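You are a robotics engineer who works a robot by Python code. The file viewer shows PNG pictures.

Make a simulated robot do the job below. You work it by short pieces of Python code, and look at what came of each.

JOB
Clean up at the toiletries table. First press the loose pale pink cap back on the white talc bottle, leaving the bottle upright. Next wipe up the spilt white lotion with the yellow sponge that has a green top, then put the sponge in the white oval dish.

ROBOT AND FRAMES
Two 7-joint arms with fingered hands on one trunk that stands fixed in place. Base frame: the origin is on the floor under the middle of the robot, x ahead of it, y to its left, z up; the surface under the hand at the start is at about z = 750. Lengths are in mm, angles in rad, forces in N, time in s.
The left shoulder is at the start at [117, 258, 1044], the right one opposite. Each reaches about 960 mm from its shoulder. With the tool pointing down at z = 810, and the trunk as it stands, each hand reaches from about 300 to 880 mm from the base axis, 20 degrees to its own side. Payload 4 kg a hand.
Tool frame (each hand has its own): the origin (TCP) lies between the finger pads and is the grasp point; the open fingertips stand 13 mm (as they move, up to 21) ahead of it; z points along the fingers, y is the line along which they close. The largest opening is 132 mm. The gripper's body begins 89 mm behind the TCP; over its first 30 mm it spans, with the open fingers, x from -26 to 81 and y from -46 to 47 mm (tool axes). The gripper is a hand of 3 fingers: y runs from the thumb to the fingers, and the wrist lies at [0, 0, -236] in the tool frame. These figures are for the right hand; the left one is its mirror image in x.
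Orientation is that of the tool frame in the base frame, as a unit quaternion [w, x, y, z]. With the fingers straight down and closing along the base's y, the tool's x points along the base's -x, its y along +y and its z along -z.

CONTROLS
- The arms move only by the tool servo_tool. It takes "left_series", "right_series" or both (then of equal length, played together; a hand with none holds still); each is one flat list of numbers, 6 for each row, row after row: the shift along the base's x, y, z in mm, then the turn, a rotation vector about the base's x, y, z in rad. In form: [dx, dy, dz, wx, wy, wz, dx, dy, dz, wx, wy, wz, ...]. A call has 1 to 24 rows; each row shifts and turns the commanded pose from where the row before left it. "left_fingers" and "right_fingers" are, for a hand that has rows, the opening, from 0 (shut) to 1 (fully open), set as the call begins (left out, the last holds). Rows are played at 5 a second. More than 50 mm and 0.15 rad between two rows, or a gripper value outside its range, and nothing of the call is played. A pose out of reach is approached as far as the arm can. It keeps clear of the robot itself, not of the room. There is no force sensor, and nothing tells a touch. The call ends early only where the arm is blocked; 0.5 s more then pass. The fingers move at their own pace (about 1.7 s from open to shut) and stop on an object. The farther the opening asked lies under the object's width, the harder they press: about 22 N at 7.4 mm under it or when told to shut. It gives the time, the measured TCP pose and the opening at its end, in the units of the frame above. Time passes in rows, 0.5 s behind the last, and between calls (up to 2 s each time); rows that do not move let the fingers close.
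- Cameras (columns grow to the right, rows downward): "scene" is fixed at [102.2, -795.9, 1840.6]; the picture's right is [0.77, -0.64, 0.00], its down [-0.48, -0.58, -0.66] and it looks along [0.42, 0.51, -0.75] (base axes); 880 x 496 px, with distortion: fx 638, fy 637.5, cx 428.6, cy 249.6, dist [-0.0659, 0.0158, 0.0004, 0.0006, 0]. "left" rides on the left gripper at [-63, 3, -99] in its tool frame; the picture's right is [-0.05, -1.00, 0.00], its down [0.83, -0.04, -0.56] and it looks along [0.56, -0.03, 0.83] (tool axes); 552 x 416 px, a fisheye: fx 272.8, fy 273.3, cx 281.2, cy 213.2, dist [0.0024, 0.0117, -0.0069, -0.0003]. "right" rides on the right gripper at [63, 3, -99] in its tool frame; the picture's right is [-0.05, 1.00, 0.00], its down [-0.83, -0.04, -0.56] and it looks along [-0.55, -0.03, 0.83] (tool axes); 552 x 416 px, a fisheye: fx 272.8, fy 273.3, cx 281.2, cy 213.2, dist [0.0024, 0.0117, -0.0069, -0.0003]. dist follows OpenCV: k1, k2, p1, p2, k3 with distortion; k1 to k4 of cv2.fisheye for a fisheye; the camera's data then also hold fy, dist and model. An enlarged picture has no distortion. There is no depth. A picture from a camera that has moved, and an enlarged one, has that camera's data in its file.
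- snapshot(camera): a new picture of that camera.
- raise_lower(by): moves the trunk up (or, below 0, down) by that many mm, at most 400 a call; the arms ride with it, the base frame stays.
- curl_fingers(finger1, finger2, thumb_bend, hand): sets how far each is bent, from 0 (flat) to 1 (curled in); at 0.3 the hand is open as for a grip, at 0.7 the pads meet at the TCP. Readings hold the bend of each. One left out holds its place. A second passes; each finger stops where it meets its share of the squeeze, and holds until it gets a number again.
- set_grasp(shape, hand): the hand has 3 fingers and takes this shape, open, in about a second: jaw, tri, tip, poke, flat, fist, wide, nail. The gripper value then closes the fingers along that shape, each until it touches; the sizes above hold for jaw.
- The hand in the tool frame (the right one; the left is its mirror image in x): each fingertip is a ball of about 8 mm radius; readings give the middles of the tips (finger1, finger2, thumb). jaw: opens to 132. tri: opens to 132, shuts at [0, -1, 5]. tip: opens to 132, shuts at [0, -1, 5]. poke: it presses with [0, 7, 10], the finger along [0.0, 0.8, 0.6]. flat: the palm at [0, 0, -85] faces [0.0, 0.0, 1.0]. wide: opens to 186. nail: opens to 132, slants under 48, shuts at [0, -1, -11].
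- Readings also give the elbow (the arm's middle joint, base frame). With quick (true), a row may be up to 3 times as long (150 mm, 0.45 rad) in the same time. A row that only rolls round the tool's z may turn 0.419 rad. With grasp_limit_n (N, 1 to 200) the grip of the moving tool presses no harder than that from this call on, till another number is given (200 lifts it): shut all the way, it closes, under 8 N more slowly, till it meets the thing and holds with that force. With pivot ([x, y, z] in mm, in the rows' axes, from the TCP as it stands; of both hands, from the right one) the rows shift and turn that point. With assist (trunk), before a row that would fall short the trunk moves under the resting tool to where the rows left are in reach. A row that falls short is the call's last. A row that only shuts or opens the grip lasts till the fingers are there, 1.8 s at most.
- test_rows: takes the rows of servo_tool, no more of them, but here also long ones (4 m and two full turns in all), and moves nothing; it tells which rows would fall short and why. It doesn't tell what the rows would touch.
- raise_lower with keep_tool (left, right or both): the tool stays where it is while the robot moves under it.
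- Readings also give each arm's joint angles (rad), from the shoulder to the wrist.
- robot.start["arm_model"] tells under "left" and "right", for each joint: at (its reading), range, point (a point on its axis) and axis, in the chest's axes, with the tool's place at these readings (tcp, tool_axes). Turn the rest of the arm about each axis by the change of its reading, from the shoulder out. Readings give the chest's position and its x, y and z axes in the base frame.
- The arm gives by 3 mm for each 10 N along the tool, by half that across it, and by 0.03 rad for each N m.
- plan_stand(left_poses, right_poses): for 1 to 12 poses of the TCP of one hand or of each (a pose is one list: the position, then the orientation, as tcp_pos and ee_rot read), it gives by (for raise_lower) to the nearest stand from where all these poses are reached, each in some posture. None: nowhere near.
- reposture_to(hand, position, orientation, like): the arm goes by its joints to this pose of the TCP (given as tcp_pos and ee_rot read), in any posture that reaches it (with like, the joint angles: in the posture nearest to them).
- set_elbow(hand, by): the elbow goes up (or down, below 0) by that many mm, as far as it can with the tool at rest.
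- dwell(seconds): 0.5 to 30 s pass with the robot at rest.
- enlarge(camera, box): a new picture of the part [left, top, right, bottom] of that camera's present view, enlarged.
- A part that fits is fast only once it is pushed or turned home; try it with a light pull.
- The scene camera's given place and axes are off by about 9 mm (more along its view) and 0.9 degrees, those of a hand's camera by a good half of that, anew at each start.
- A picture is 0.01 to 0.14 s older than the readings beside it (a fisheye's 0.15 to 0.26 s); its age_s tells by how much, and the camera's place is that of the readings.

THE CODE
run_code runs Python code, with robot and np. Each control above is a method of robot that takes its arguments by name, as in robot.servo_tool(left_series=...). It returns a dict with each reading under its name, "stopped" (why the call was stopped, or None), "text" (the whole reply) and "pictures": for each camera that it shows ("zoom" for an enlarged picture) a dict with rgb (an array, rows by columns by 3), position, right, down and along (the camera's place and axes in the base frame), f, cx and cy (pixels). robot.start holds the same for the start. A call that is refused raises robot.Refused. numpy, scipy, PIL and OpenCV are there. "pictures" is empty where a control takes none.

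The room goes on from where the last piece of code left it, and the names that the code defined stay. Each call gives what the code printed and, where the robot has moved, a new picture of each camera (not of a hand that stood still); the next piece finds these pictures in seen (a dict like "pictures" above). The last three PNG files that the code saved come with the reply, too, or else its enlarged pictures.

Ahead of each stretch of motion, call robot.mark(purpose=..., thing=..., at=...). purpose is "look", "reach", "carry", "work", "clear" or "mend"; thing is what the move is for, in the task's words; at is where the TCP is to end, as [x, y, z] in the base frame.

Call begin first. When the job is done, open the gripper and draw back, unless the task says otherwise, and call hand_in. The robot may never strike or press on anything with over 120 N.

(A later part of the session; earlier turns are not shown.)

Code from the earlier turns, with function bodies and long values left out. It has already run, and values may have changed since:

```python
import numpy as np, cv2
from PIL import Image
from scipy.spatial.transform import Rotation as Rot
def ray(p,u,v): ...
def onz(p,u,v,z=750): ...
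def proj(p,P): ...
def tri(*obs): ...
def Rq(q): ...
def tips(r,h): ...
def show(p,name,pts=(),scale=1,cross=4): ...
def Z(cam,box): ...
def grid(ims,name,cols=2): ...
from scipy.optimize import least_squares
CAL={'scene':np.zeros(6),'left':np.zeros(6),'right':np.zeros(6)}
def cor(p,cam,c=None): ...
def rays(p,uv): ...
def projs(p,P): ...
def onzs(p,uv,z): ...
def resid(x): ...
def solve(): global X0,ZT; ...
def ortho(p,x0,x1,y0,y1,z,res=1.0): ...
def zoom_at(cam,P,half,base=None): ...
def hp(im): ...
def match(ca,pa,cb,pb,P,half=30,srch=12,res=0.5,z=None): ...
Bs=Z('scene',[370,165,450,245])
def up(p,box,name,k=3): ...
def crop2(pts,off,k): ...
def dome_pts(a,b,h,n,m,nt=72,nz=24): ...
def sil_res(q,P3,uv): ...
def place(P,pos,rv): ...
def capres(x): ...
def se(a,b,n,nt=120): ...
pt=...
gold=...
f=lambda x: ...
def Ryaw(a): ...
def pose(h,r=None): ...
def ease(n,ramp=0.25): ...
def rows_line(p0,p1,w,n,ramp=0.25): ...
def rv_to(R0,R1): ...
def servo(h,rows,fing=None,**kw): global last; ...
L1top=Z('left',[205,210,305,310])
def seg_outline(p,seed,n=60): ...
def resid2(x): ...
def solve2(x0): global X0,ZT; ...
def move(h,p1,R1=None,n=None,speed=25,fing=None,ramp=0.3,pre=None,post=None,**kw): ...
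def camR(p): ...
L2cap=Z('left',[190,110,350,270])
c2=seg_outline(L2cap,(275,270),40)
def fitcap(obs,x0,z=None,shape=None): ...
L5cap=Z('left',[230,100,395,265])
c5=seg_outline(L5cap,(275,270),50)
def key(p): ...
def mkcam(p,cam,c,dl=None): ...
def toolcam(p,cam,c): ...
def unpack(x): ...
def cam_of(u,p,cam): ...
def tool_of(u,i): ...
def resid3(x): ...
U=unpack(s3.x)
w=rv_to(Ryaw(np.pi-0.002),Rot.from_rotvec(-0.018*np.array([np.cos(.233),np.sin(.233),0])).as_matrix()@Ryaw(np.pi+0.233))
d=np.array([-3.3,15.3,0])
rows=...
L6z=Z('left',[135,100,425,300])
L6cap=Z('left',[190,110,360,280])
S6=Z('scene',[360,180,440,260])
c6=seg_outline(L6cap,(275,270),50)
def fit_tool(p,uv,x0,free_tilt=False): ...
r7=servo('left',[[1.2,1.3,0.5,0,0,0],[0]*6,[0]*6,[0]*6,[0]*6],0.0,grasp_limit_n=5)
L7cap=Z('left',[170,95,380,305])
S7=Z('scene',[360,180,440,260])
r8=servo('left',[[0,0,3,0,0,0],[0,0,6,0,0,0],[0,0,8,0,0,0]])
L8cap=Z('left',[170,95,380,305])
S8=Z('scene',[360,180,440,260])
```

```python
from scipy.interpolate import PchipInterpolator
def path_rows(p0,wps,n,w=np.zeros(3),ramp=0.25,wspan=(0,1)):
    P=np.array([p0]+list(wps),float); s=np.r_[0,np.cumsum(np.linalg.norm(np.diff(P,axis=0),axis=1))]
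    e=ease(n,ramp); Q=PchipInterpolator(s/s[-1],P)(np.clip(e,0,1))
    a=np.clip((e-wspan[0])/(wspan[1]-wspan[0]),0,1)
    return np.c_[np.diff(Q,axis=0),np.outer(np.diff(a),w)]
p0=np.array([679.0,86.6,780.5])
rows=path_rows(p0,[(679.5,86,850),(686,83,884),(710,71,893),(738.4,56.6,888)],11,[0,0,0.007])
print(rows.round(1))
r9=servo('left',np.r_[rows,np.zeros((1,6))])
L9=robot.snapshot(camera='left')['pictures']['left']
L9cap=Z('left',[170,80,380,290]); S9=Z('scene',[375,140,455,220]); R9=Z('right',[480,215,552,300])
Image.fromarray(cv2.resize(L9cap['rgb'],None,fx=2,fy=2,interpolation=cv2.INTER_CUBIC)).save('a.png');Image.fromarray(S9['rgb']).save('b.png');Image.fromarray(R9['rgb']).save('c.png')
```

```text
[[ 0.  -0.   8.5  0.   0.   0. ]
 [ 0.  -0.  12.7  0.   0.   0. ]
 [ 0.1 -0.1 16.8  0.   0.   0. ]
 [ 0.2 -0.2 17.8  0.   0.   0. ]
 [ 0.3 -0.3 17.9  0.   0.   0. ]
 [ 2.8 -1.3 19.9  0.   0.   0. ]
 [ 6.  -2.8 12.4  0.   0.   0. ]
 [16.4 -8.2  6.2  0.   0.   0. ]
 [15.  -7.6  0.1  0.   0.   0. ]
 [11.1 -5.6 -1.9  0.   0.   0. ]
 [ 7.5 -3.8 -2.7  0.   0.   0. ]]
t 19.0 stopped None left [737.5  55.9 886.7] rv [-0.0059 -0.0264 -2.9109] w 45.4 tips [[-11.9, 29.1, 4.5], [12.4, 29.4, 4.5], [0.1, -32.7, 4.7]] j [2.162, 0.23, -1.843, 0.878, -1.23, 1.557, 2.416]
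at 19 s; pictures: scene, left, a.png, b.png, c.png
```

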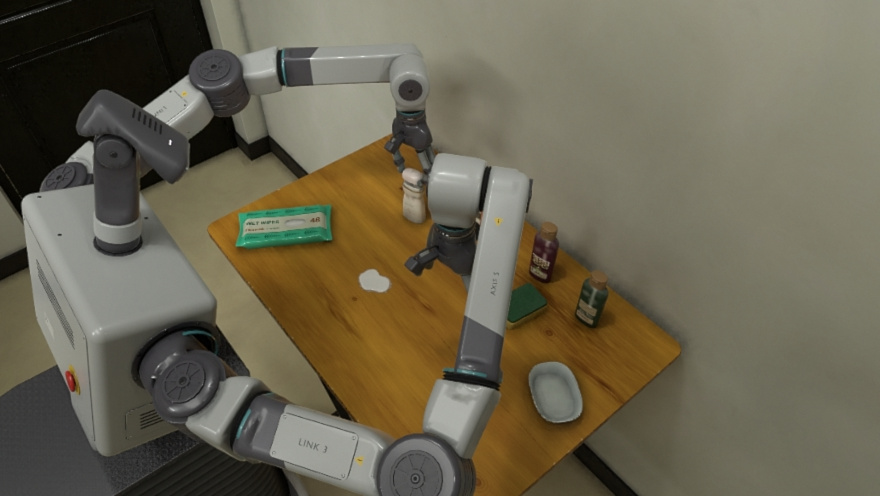

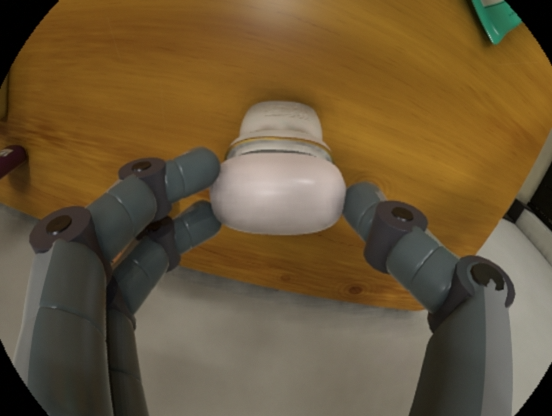

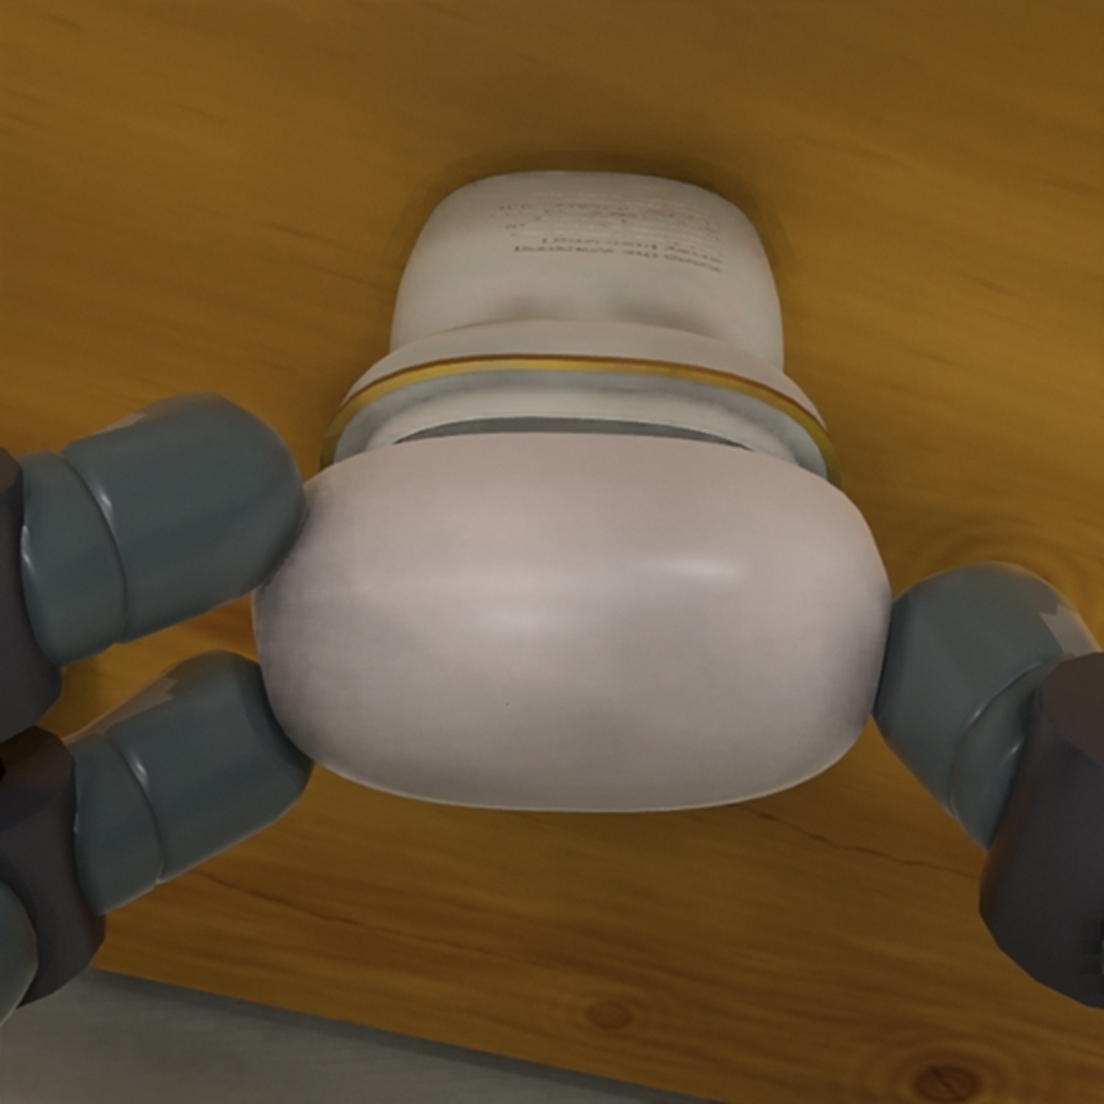

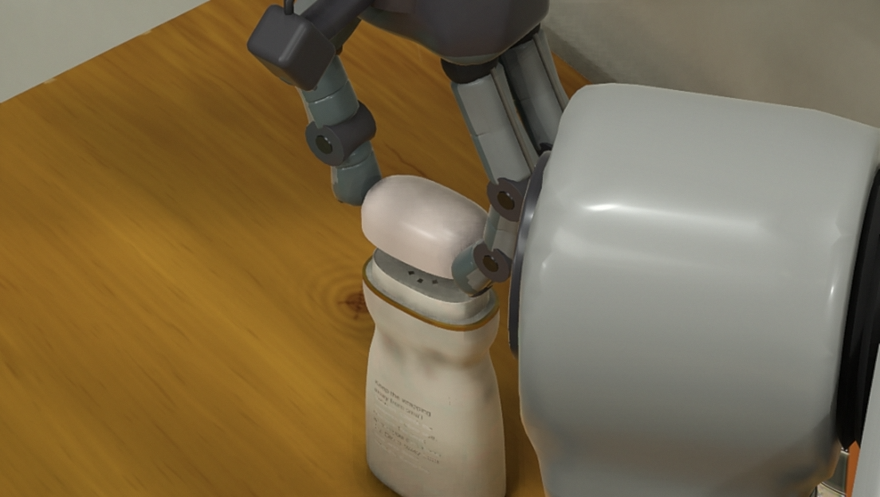

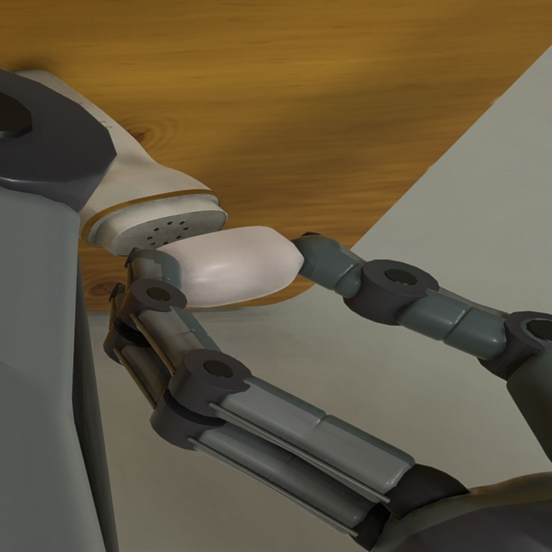

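```python
def ups(im,k): return cv2.resize(np.ascontiguousarray(im),None,fx=k,fy=k,interpolation=cv2.INTER_CUBIC)
R9=Z('right',[494,232,534,272]); L9b=Z('left',[205,105,350,245])
print(R9['f'],L9b['f'])
Image.fromarray(ups(S9['rgb'][160:360,330:530],5)).save('a.png')
Image.fromarray(ups(R9['rgb'],2)).save('b.png')
grid([ups(L9b['rgb'],2)[:,:],ups(L1top['rgb'],2)],'c.png')
```

```text
1518.9 959.2
at 19 s; pictures: a.png, b.png
```

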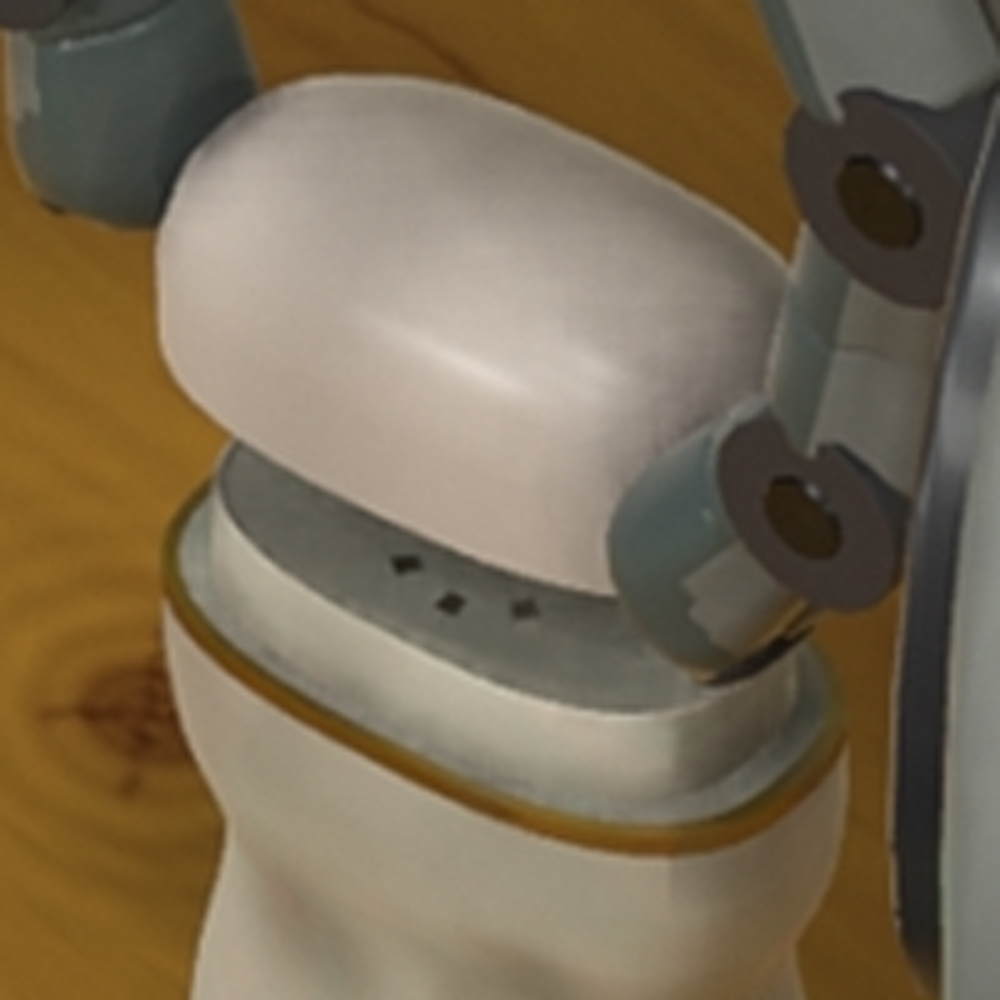

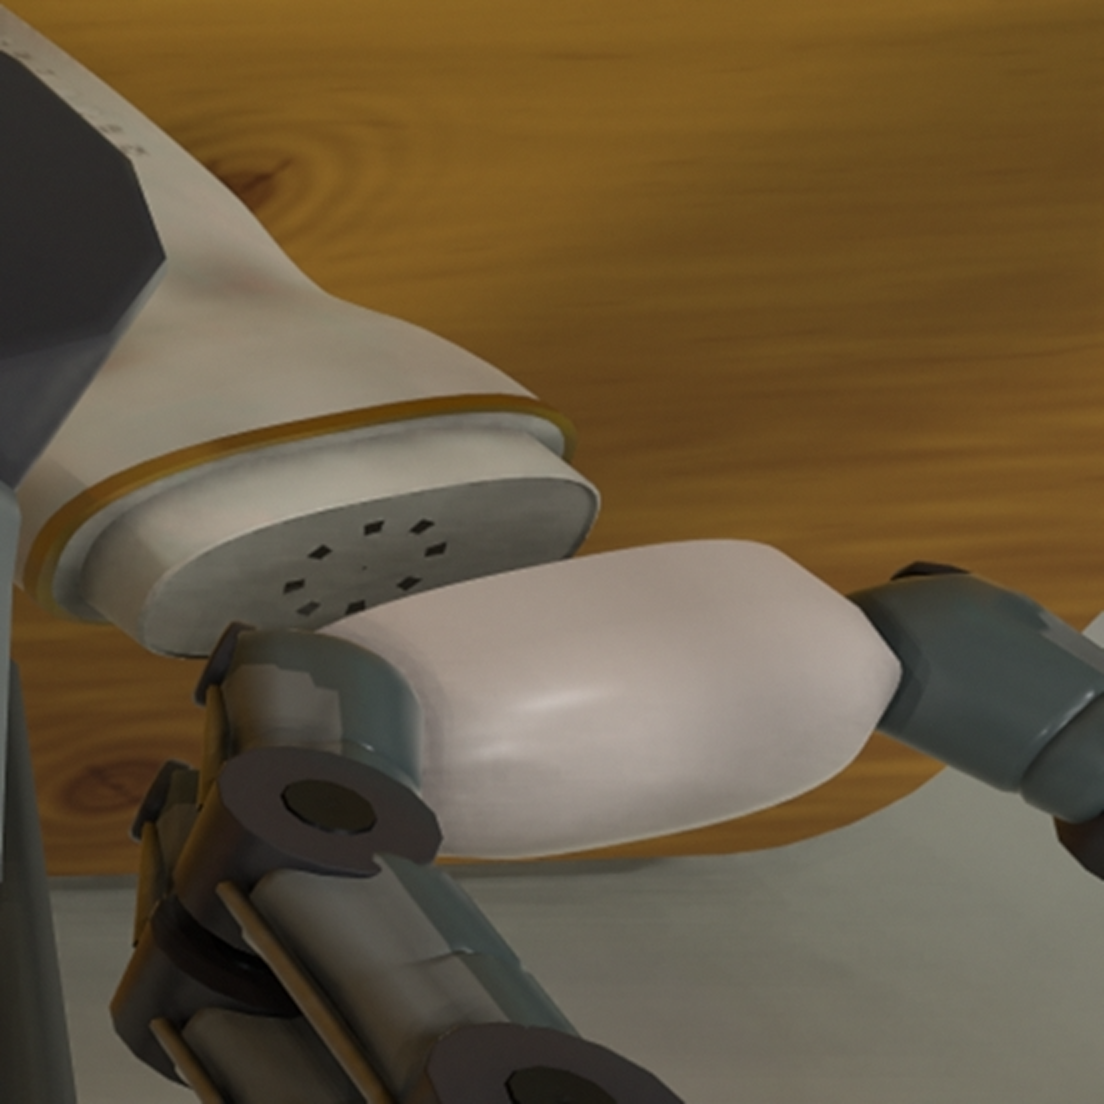

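```python
c2x=lambda P: crop2(P,(0,0),2)
O9=dict(
 left=(L9cap,c2x([(305,485),(335,465),(380,448),(450,437),(530,433),(620,435),(700,443),(770,458),(820,478),(855,510),(880,560),(890,600),(884,665),(868,718),(835,757),(790,784),(720,803),(620,812),(520,810),(430,802),(360,785),(315,764),(280,725),(258,655),(253,600)]),
  c2x([(321,470),(324,435),(345,402),(385,377),(440,361),(520,355),(600,358),(680,366),(745,380),(795,403),(828,438),(841,480)]),
  c2x([(397,442),(440,426),(490,419),(550,417),(620,420),(690,428),(735,441),(757,452)])),
 scene=(S9,crop2([(158,260),(165,215),(195,150),(250,100),(300,79),(360,72),(440,82),(520,108),(620,155),(720,210),(785,262),(600,596),(540,582),(450,548),(350,501),(260,452),(195,405),(165,355)],(330,160),5),
  crop2([(205,485),(172,520),(162,570),(178,620),(240,682),(330,738),(440,795),(540,835),(640,856),(720,846),(790,805),(838,750),(846,710),(825,660)],(330,160),5),
  crop2([(237,443),(218,480),(235,522),(300,580),(400,636),(500,683),(600,713),(670,711),(740,685)],(330,160),5)),
 right=(R9,c2x([(320,628),(400,598),(500,574),(600,552),(690,540),(745,541),(780,552),(850,597),(885,640),(901,672),(880,725),(850,765),(790,799),(700,825),(600,848),(510,858),(450,856)]),
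  c2x([(22,585),(35,540),(80,495),(150,460),(250,429),(350,408),(450,395),(520,396),(560,412),(577,440),(45,610),(90,621)]),
  c2x([(143,625),(160,582),(210,550),(300,517),(400,492),(490,479),(560,477),(592,488),(600,505),(590,533),(570,557),(150,650),(190,658)])))
g1=np.array([(55,275),(62,240),(100,212),(160,188),(240,170),(330,159),(390,158),(440,168),(480,190),(500,220),(506,255),(497,290)],float)
p1=np.array([(77,325),(88,298),(130,275),(200,255),(280,242),(360,237),(410,243),(445,260),(466,288),(472,315),(462,338),(425,366),(370,386),(290,400),(200,407),(140,402),(105,383),(84,355)],float)
def ring(a,b,n,t=0.9):
    R=se(a,b,n,72); return np.r_[R+[0,0,t],R-[0,0,t]]
def relfit(O,x0=None,hover=14):
    def un(x): return x[0:3],x[3],x[4:7],x[7:10],x[10],x[11:14],x[14:17],x[17:22],x[22:].reshape(-1,6)
    def f(x):
        top,yaw,pl,rg,dz,cp,crv,shape,D=un(x); out=[]
        PL=place(se(*pl,72),top,[0,0,yaw]); RG=place(ring(*rg),top-[0,0,dz],[0,0,yaw])
        CP=place(place(dome_pts(*shape,nt=60,nz=14),[0,0,0],crv),top+Rot.from_rotvec([0,0,yaw]).apply(cp),[0,0,yaw])
        q=mkcam(L1top,'left',CAL['left'],U['D'][1]+D[0]); out+=list(sil_res(q,PL,p1)/0.15)+list(sil_res(q,RG,g1)/0.15)
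        q=mkcam(Bs,'scene',CAL['scene']); out+=list(sil_res(q,PL,pt)/0.25)+list(sil_res(q,RG,gold)/0.25)
        for i,(c,(p,a,b,d)) in enumerate(O.items()):
            q=mkcam(p,c,CAL[c],D[i+1]); s=0.12 if c=='left' else 0.25
            if len(a): out+=list(sil_res(q,CP,a)/s)
            if len(b): out+=list(sil_res(q,RG,b)/s)
            if len(d): out+=list(sil_res(q,PL,d)/s)
            out+=list(D[i+1]/([0.3]*3+[0.0001]*3 if c=='scene' else [1.2]*3+[.004]*3))
        out+=list(D[0]/([.4]*3+[.002]*3))+list((top-U['top'])/0.6)+list((shape-U['shape'])/[.12,.09,.5,.05,.3])+list(crv[:2]/0.03)
        return np.array(out)
    if x0 is None: x0=np.r_[U['top'],0.24,22.9,12.5,2.66,27.2,15.3,2.74,8.5,0,0,hover,0,0,0,U['shape'],np.zeros(6*(1+len(O)))]
    xs=np.r_[1,1,1,.03,1,1,.2,1,1,.2,1,1,1,1,.03,.03,.03,1,1,1,.2,.2,[1,1,1,.003,.003,.003]*(1+len(O))]
    s=least_squares(f,x0,loss='soft_l1',x_scale=xs,max_nfev=30); sd=un(np.sqrt(np.diag(np.linalg.inv(s.jac.T@s.jac))))
    for n_,v,e in zip('top yaw plug ring dz cap_offset cap_rot shape D'.split(),un(s.x),sd): print(n_,np.round(v,3),'sd',np.round(e,3) if n_!='D' else '')
    print('rms',np.sqrt(np.mean(s.fun**2)),np.abs(s.fun).max()); return s.x
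x9=relfit(O9)
fit_tool(L9cap,O9['left'][1],[0,0,13.5,0,0,0],True)
```

```text
top [738.452  57.528 859.931] sd [0.229 0.301 0.337]
yaw 0.247 sd 0.004
plug [22.803 12.416  2.615] sd [0.084 0.077 0.054]
ring [27.266 15.053  2.666] sd [0.089 0.104 0.044]
dz 9.233 sd 0.1
cap_offset [-1.673 -0.209 15.445] sd [0.164 0.143 0.259]
cap_rot [-0.    -0.012  0.03 ] sd [0.008 0.018 0.007]
shape [26.49  14.802 18.217  2.723  4.024] sd [0.099 0.082 0.302 0.036 0.163]
D [[ 0.15   0.18   0.146  0.003  0.    -0.001]
 [-0.999 -0.72   2.351  0.    -0.     0.003]
 [-0.162  0.153  0.045  0.     0.     0.   ]
 [ 0.988  0.054 -0.102  0.005  0.009 -0.003]] sd 
rms 1.1061351941054502 3.96681758296174
cap in tool [ 0.0226 -0.1699 13.9423 -0.0224 -0.0257  0.0136] rms 0.08077697725122734
at 19 s; pictures: none, as the robot has not moved
```

```python
robot.mark(purpose='carry',thing='pale pink cap',at=[739.1,56.5,874])
r10=servo('left',[[0.8,0.3,-4,0,0,-0.012],[0.8,0.3,-5,0,0,-0.013],[0,0,-3.5,0,0,0],[0]*6])
L10=Z('left',[170,80,380,290]); S10=Z('scene',[375,140,455,220]); R10=Z('right',[494,232,534,272])
Image.fromarray(ups(L10['rgb'],2)).save('a.png');Image.fromarray(ups(S10['rgb'][160:360,330:530],5)).save('b.png');Image.fromarray(ups(R10['rgb'],2)).save('c.png')
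```

```text
t 20.0 stopped None left [739.5  56.2 875.1] rv [-0.0088 -0.0265 -2.927 ] w 45.4 tips [[-11.9, 29.1, 4.5], [12.4, 29.4, 4.5], [0.1, -32.7, 4.7]] j [2.145, 0.229, -1.847, 0.874, -1.237, 1.539, 2.396]
at 20 s; pictures: scene, left, a.png, b.png, c.png
```

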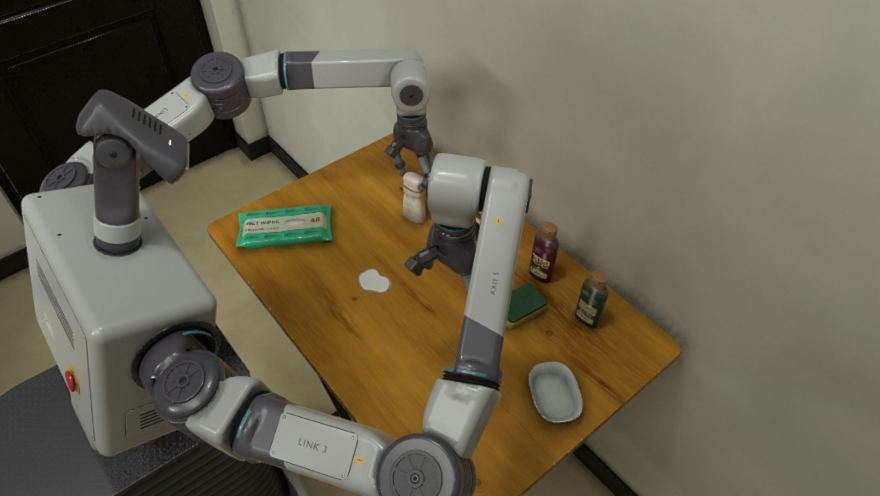

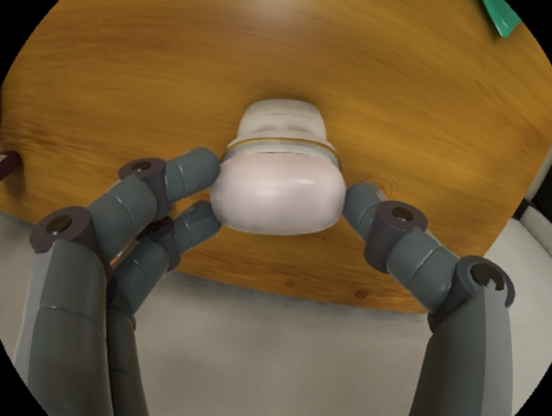

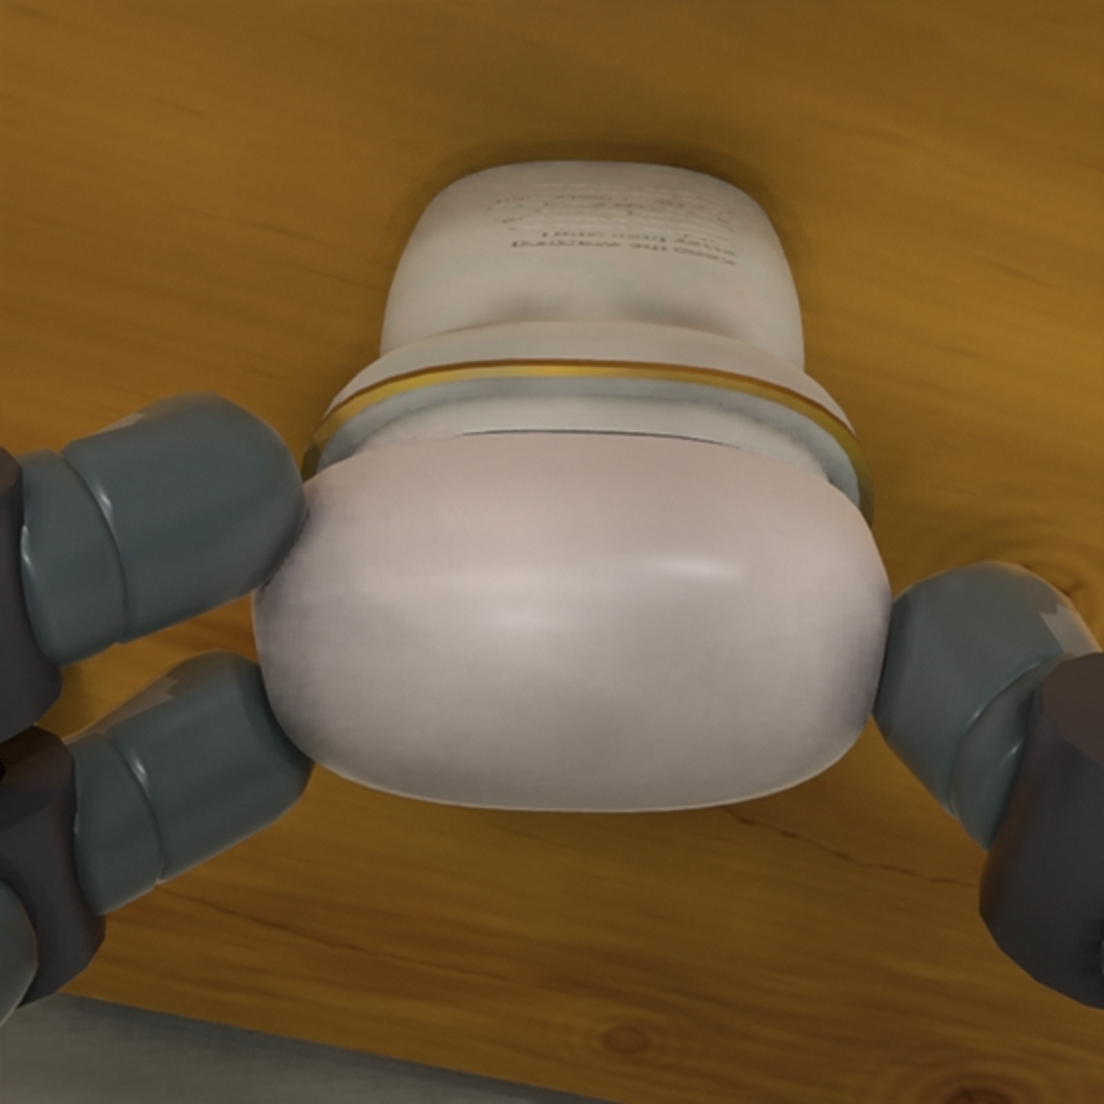

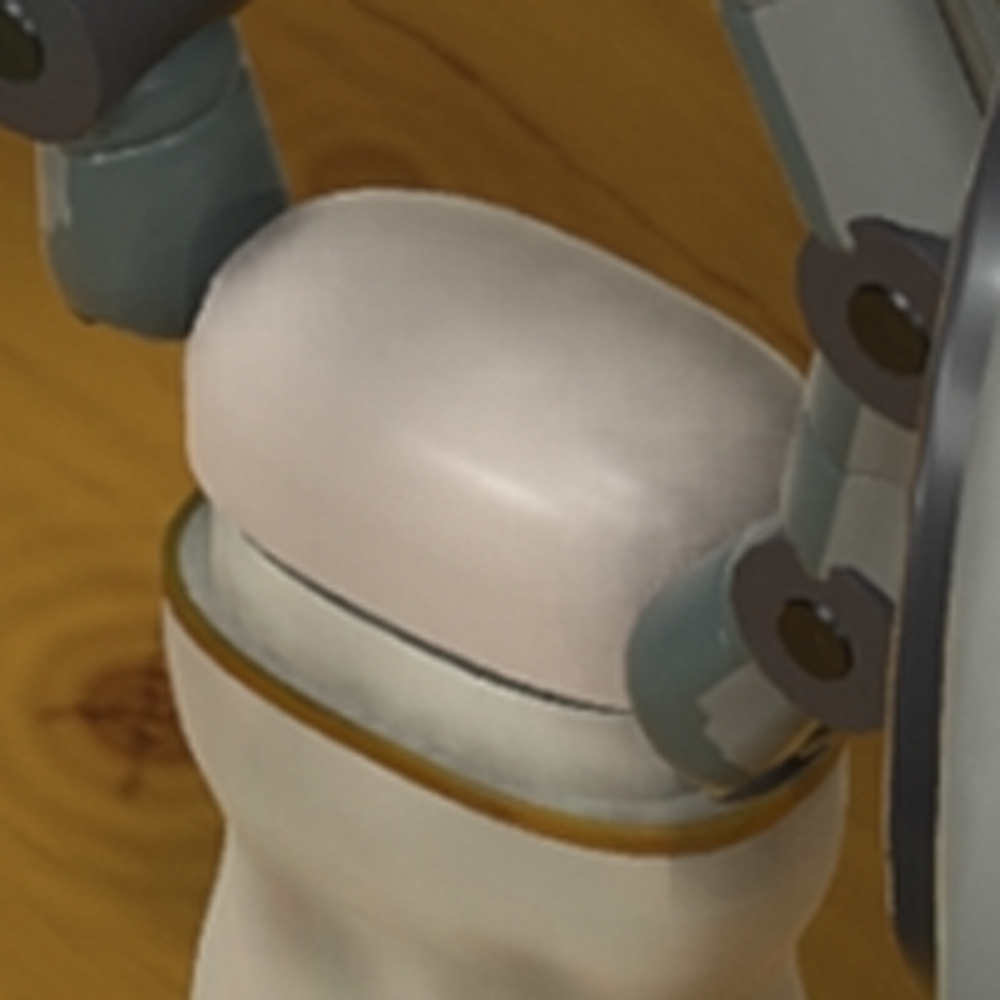

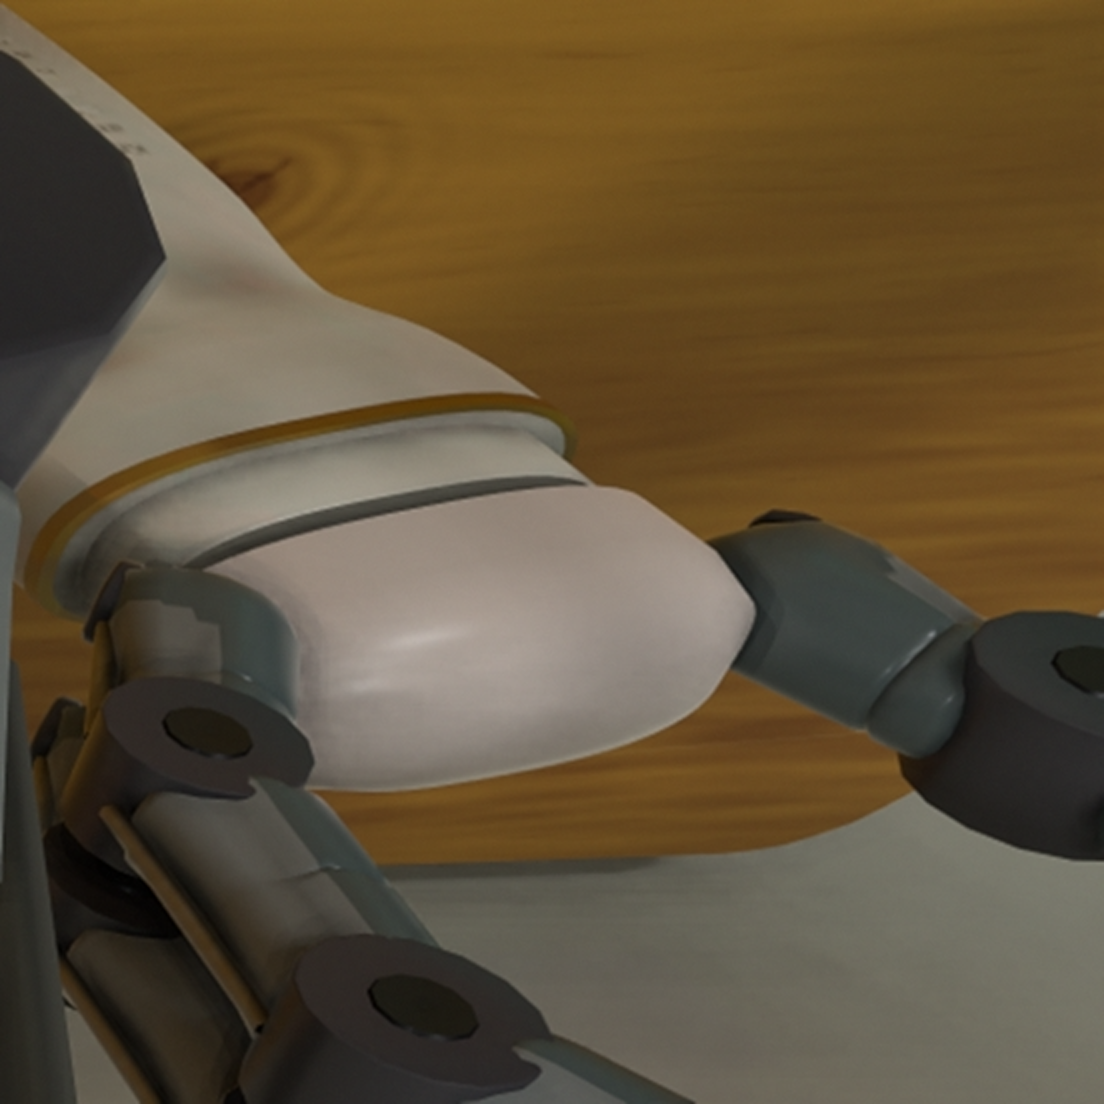

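```python
O10=dict(
 left=(L10,O9['left'][1],c2x([(301,472),(310,440),(340,408),(390,380),(450,365),(530,359),(610,361),(690,369),(760,385),(815,408),(852,440),(871,480),(874,520)]),c2x([(500,431),(560,430),(620,432),(680,437)])),
 scene=(S10,crop2([(185,370),(195,320),(222,265),(280,213),(335,192),(390,187),(470,198),(550,226),(650,275),(745,330),(806,378),(620,710),(560,696),(470,660),(370,610),(280,558),(215,510),(190,460)],(330,160),5),O9['scene'][2][:11],crop2([(300,580),(400,636),(500,683),(600,713)],(330,160),5)),
 right=(R10,c2x([(210,569),(280,543),(380,518),(480,495),(560,485),(610,487),(640,497),(710,545),(740,580),(756,612),(735,663),(705,703),(645,736),(560,760),(460,782),(370,791),(320,789)]),O9['right'][2][:11],O9['right'][3][2:7]-[0,0.5]))
x10=relfit(O10,hover=3)
```

```text
top [738.415  57.504 859.938] sd [0.222 0.29  0.326]
yaw 0.249 sd 0.004
plug [22.882 12.511  2.623] sd [0.096 0.078 0.067]
ring [27.26  15.256  2.567] sd [0.087 0.108 0.039]
dz 9.211 sd 0.11
cap_offset [ 1.444 -0.904  3.019] sd [0.16  0.107 0.257]
cap_rot [-0.014 -0.008  0.009] sd [0.008 0.016 0.008]
shape [26.413 14.742 18.19   2.696  4.037] sd [0.119 0.101 0.337 0.035 0.168]
D [[-0.066  0.209  0.209  0.002 -0.    -0.   ]
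 [-0.258 -0.523  0.619 -0.001 -0.001  0.007]
 [ 0.098  0.057  0.168  0.    -0.    -0.   ]
 [ 0.473  1.025 -1.107  0.001  0.002 -0.001]] sd 
rms 0.8169417307876038 3.160957196650824
at 20 s; pictures: none, as the robot has not moved
```

```python
r11=servo('left',[[-1.4,0.5,-1.5,0,0,-0.004],[0]*6])
L11=Z('left',[170,80,380,290]); S11=Z('scene',[375,140,455,220]); R11=Z('right',[494,232,534,272])
def shift_of(a,b,box,s=14):
    g=lambda p: cv2.GaussianBlur(p['rgb'].astype(np.float32),(0,0),0.8)
    A=g(a)[box[1]:box[3],box[0]:box[2]]; B=g(b)[box[1]-s:box[3]+s,box[0]-s:box[2]+s]
    M=cv2.matchTemplate(B,A,cv2.TM_CCOEFF_NORMED); i,j=np.unravel_index(M.argmax(),M.shape)
    sub=lambda m: 0 if len(m)<3 else 0.5*(m[0]-m[2])/(m[0]-2*m[1]+m[2])
    return np.array([j+sub(M[i,max(j-1,0):j+2])-s,i+sub(M[max(i-1,0):i+2,j])-s]),float(M.max())
print('scene cap',shift_of(S10,S11,[345,165,450,240]),'ring',shift_of(S10,S11,[360,300,500,340]))
print('right cap',shift_of(R10,R11,[300,265,420,385]),'ring',shift_of(R10,R11,[100,150,290,225]))
print('left ring',shift_of(L10,L11,[170,150,420,200]),'cap',shift_of(L10,L11,[110,280,470,420]))
Image.fromarray(ups(L11['rgb'],2)).save('a.png');Image.fromarray(ups(S11['rgb'][160:360,330:530],5)).save('b.png')
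```

```text
t 20.5 stopped None left [739.9  57.2 874.9] rv [-0.0088 -0.0265 -2.927 ] w 45.4 tips [[-11.9, 29.1, 4.5], [12.4, 29.4, 4.5], [0.1, -32.7, 4.7]] j [2.143, 0.234, -1.848, 0.883, -1.239, 1.536, 2.4]
scene cap (array([-2.6789,  3.419 ]), 0.9974909424781799) ring (array([-0.2263,  0.0756]), 0.9792971014976501)
right cap (array([-5.696 , -4.4989]), 0.9966803789138794) ring (array([-0.8053,  0.132 ]), 0.9991424083709717)
left ring (array([0.3408, 3.8698]), 0.9940609335899353) cap (array([-0.022 ,  0.0068]), 0.9998272061347961)
at 21 s; pictures: scene, a.png, b.png
```

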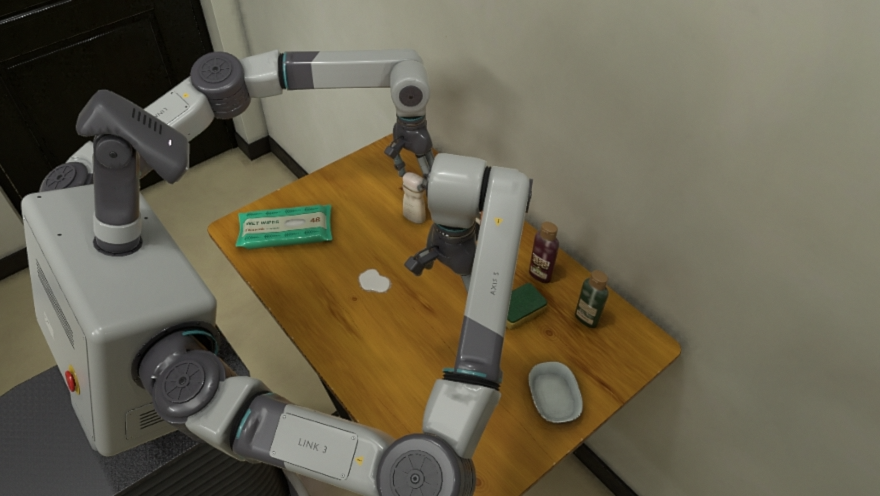

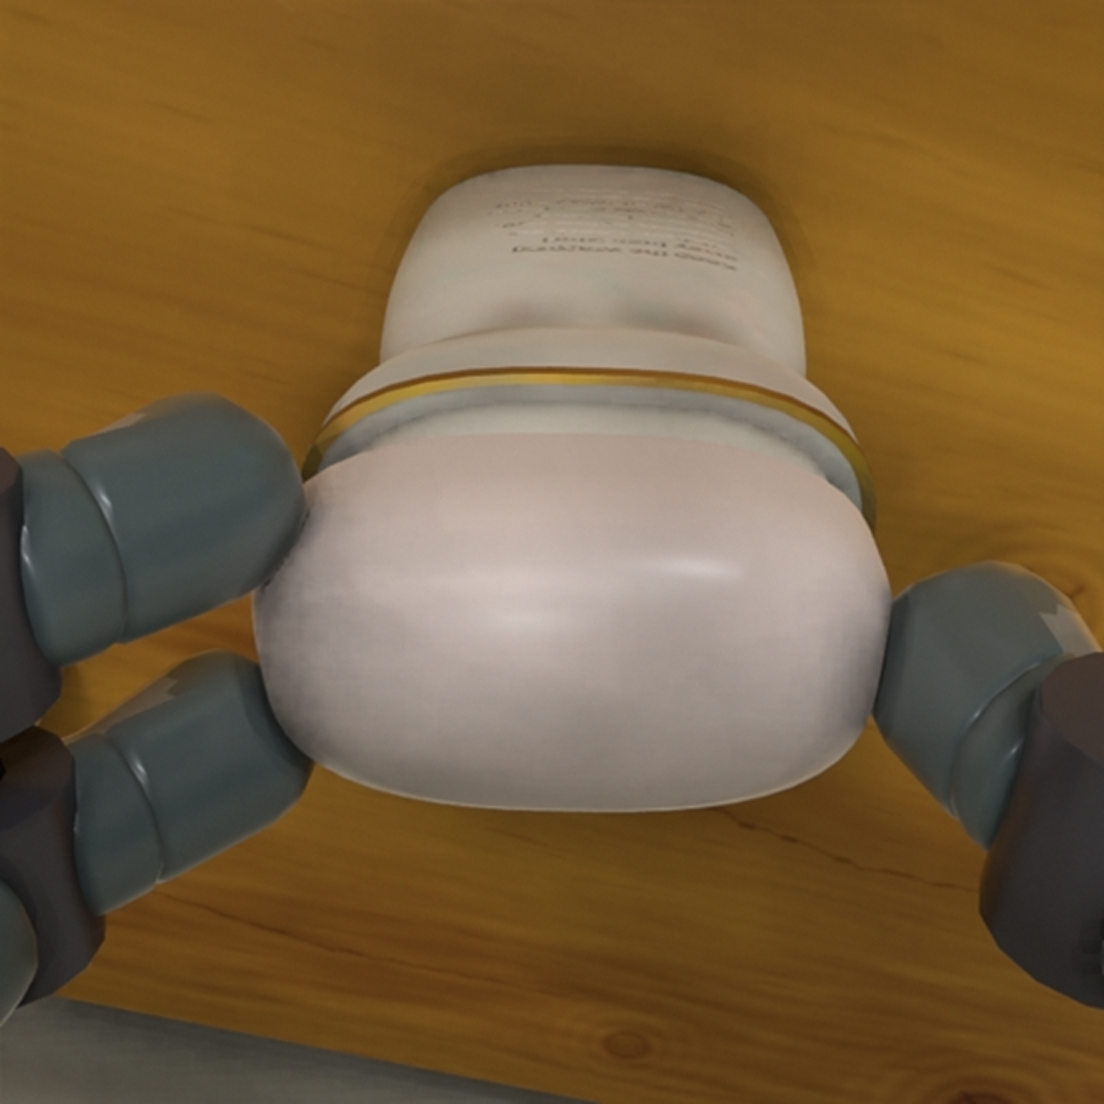

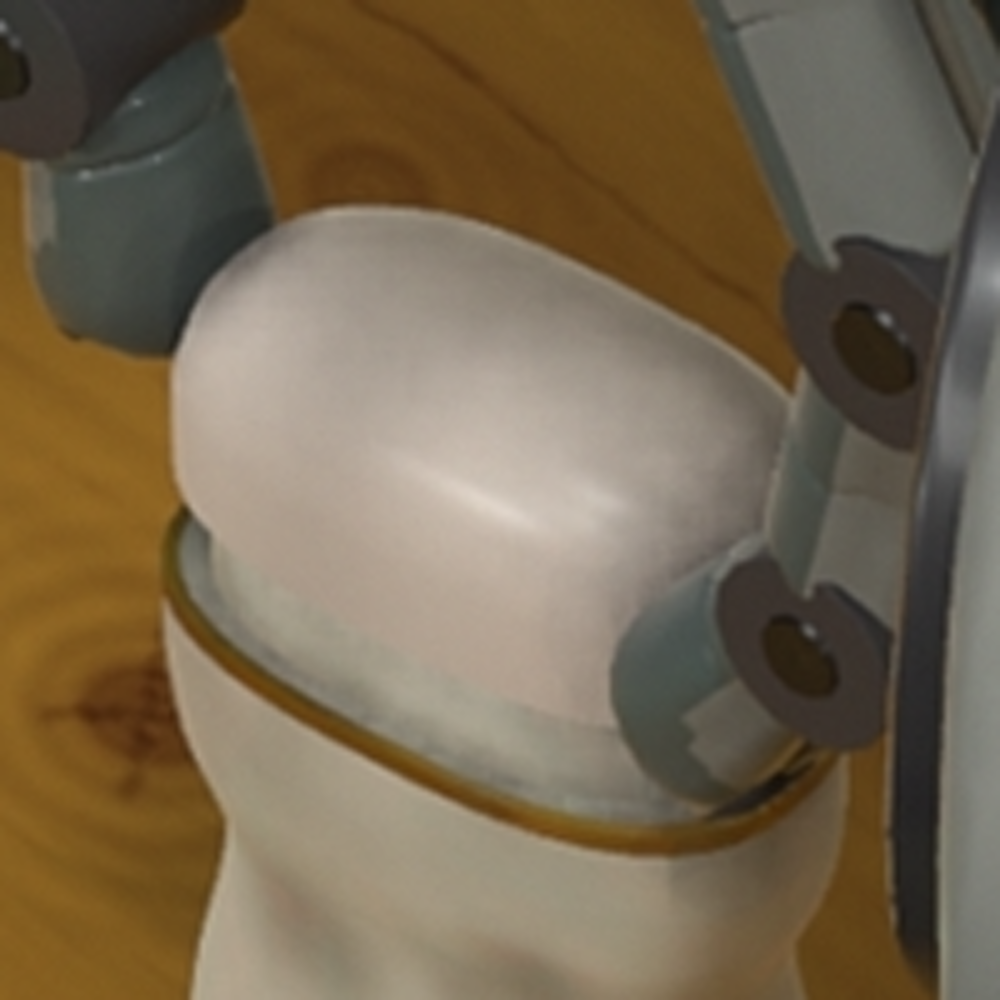

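```python
robot.mark(purpose='work',thing='pale pink cap',at=[738.5,57.2,864])
r12=servo('left',[[-0.3,0.4,-1.5,0,0,0],[0,0,-2.5,0,0,0],[0,0,-3,0,0,0],[0,0,-3,0,0,0],[0]*6])
L12=Z('left',[170,80,380,290]); S12=Z('scene',[375,140,455,220]); R12=Z('right',[494,232,534,272])
print('scene cap',shift_of(S11,S12,[345,170,450,240],25),'ring',shift_of(S11,S12,[370,340,500,420]))
print('left cap',shift_of(L11,L12,[110,280,470,420]))
Image.fromarray(ups(L12['rgb'],2)).save('a.png');Image.fromarray(ups(S12['rgb'][160:360,330:530],5)).save('b.png');Image.fromarray(ups(R12['rgb'],2)).save('c.png')
```

```text
t 21.8 stopped None left [740.4  58.  865.1] rv [-0.0059 -0.0265 -2.927 ] w 45.4 tips [[-11.9, 29.1, 4.5], [12.4, 29.4, 4.5], [0.1, -32.7, 4.7]] j [2.133, 0.232, -1.874, 0.885, -1.225, 1.51, 2.396]
scene cap (array([-1.192 , 18.2701]), 0.9933728575706482) ring (array([0.1804, 0.1874]), 0.9908390045166016)
left cap (array([0.8848, 2.7576]), 0.9967864155769348)
at 22 s; pictures: scene, left, a.png, b.png, c.png
```

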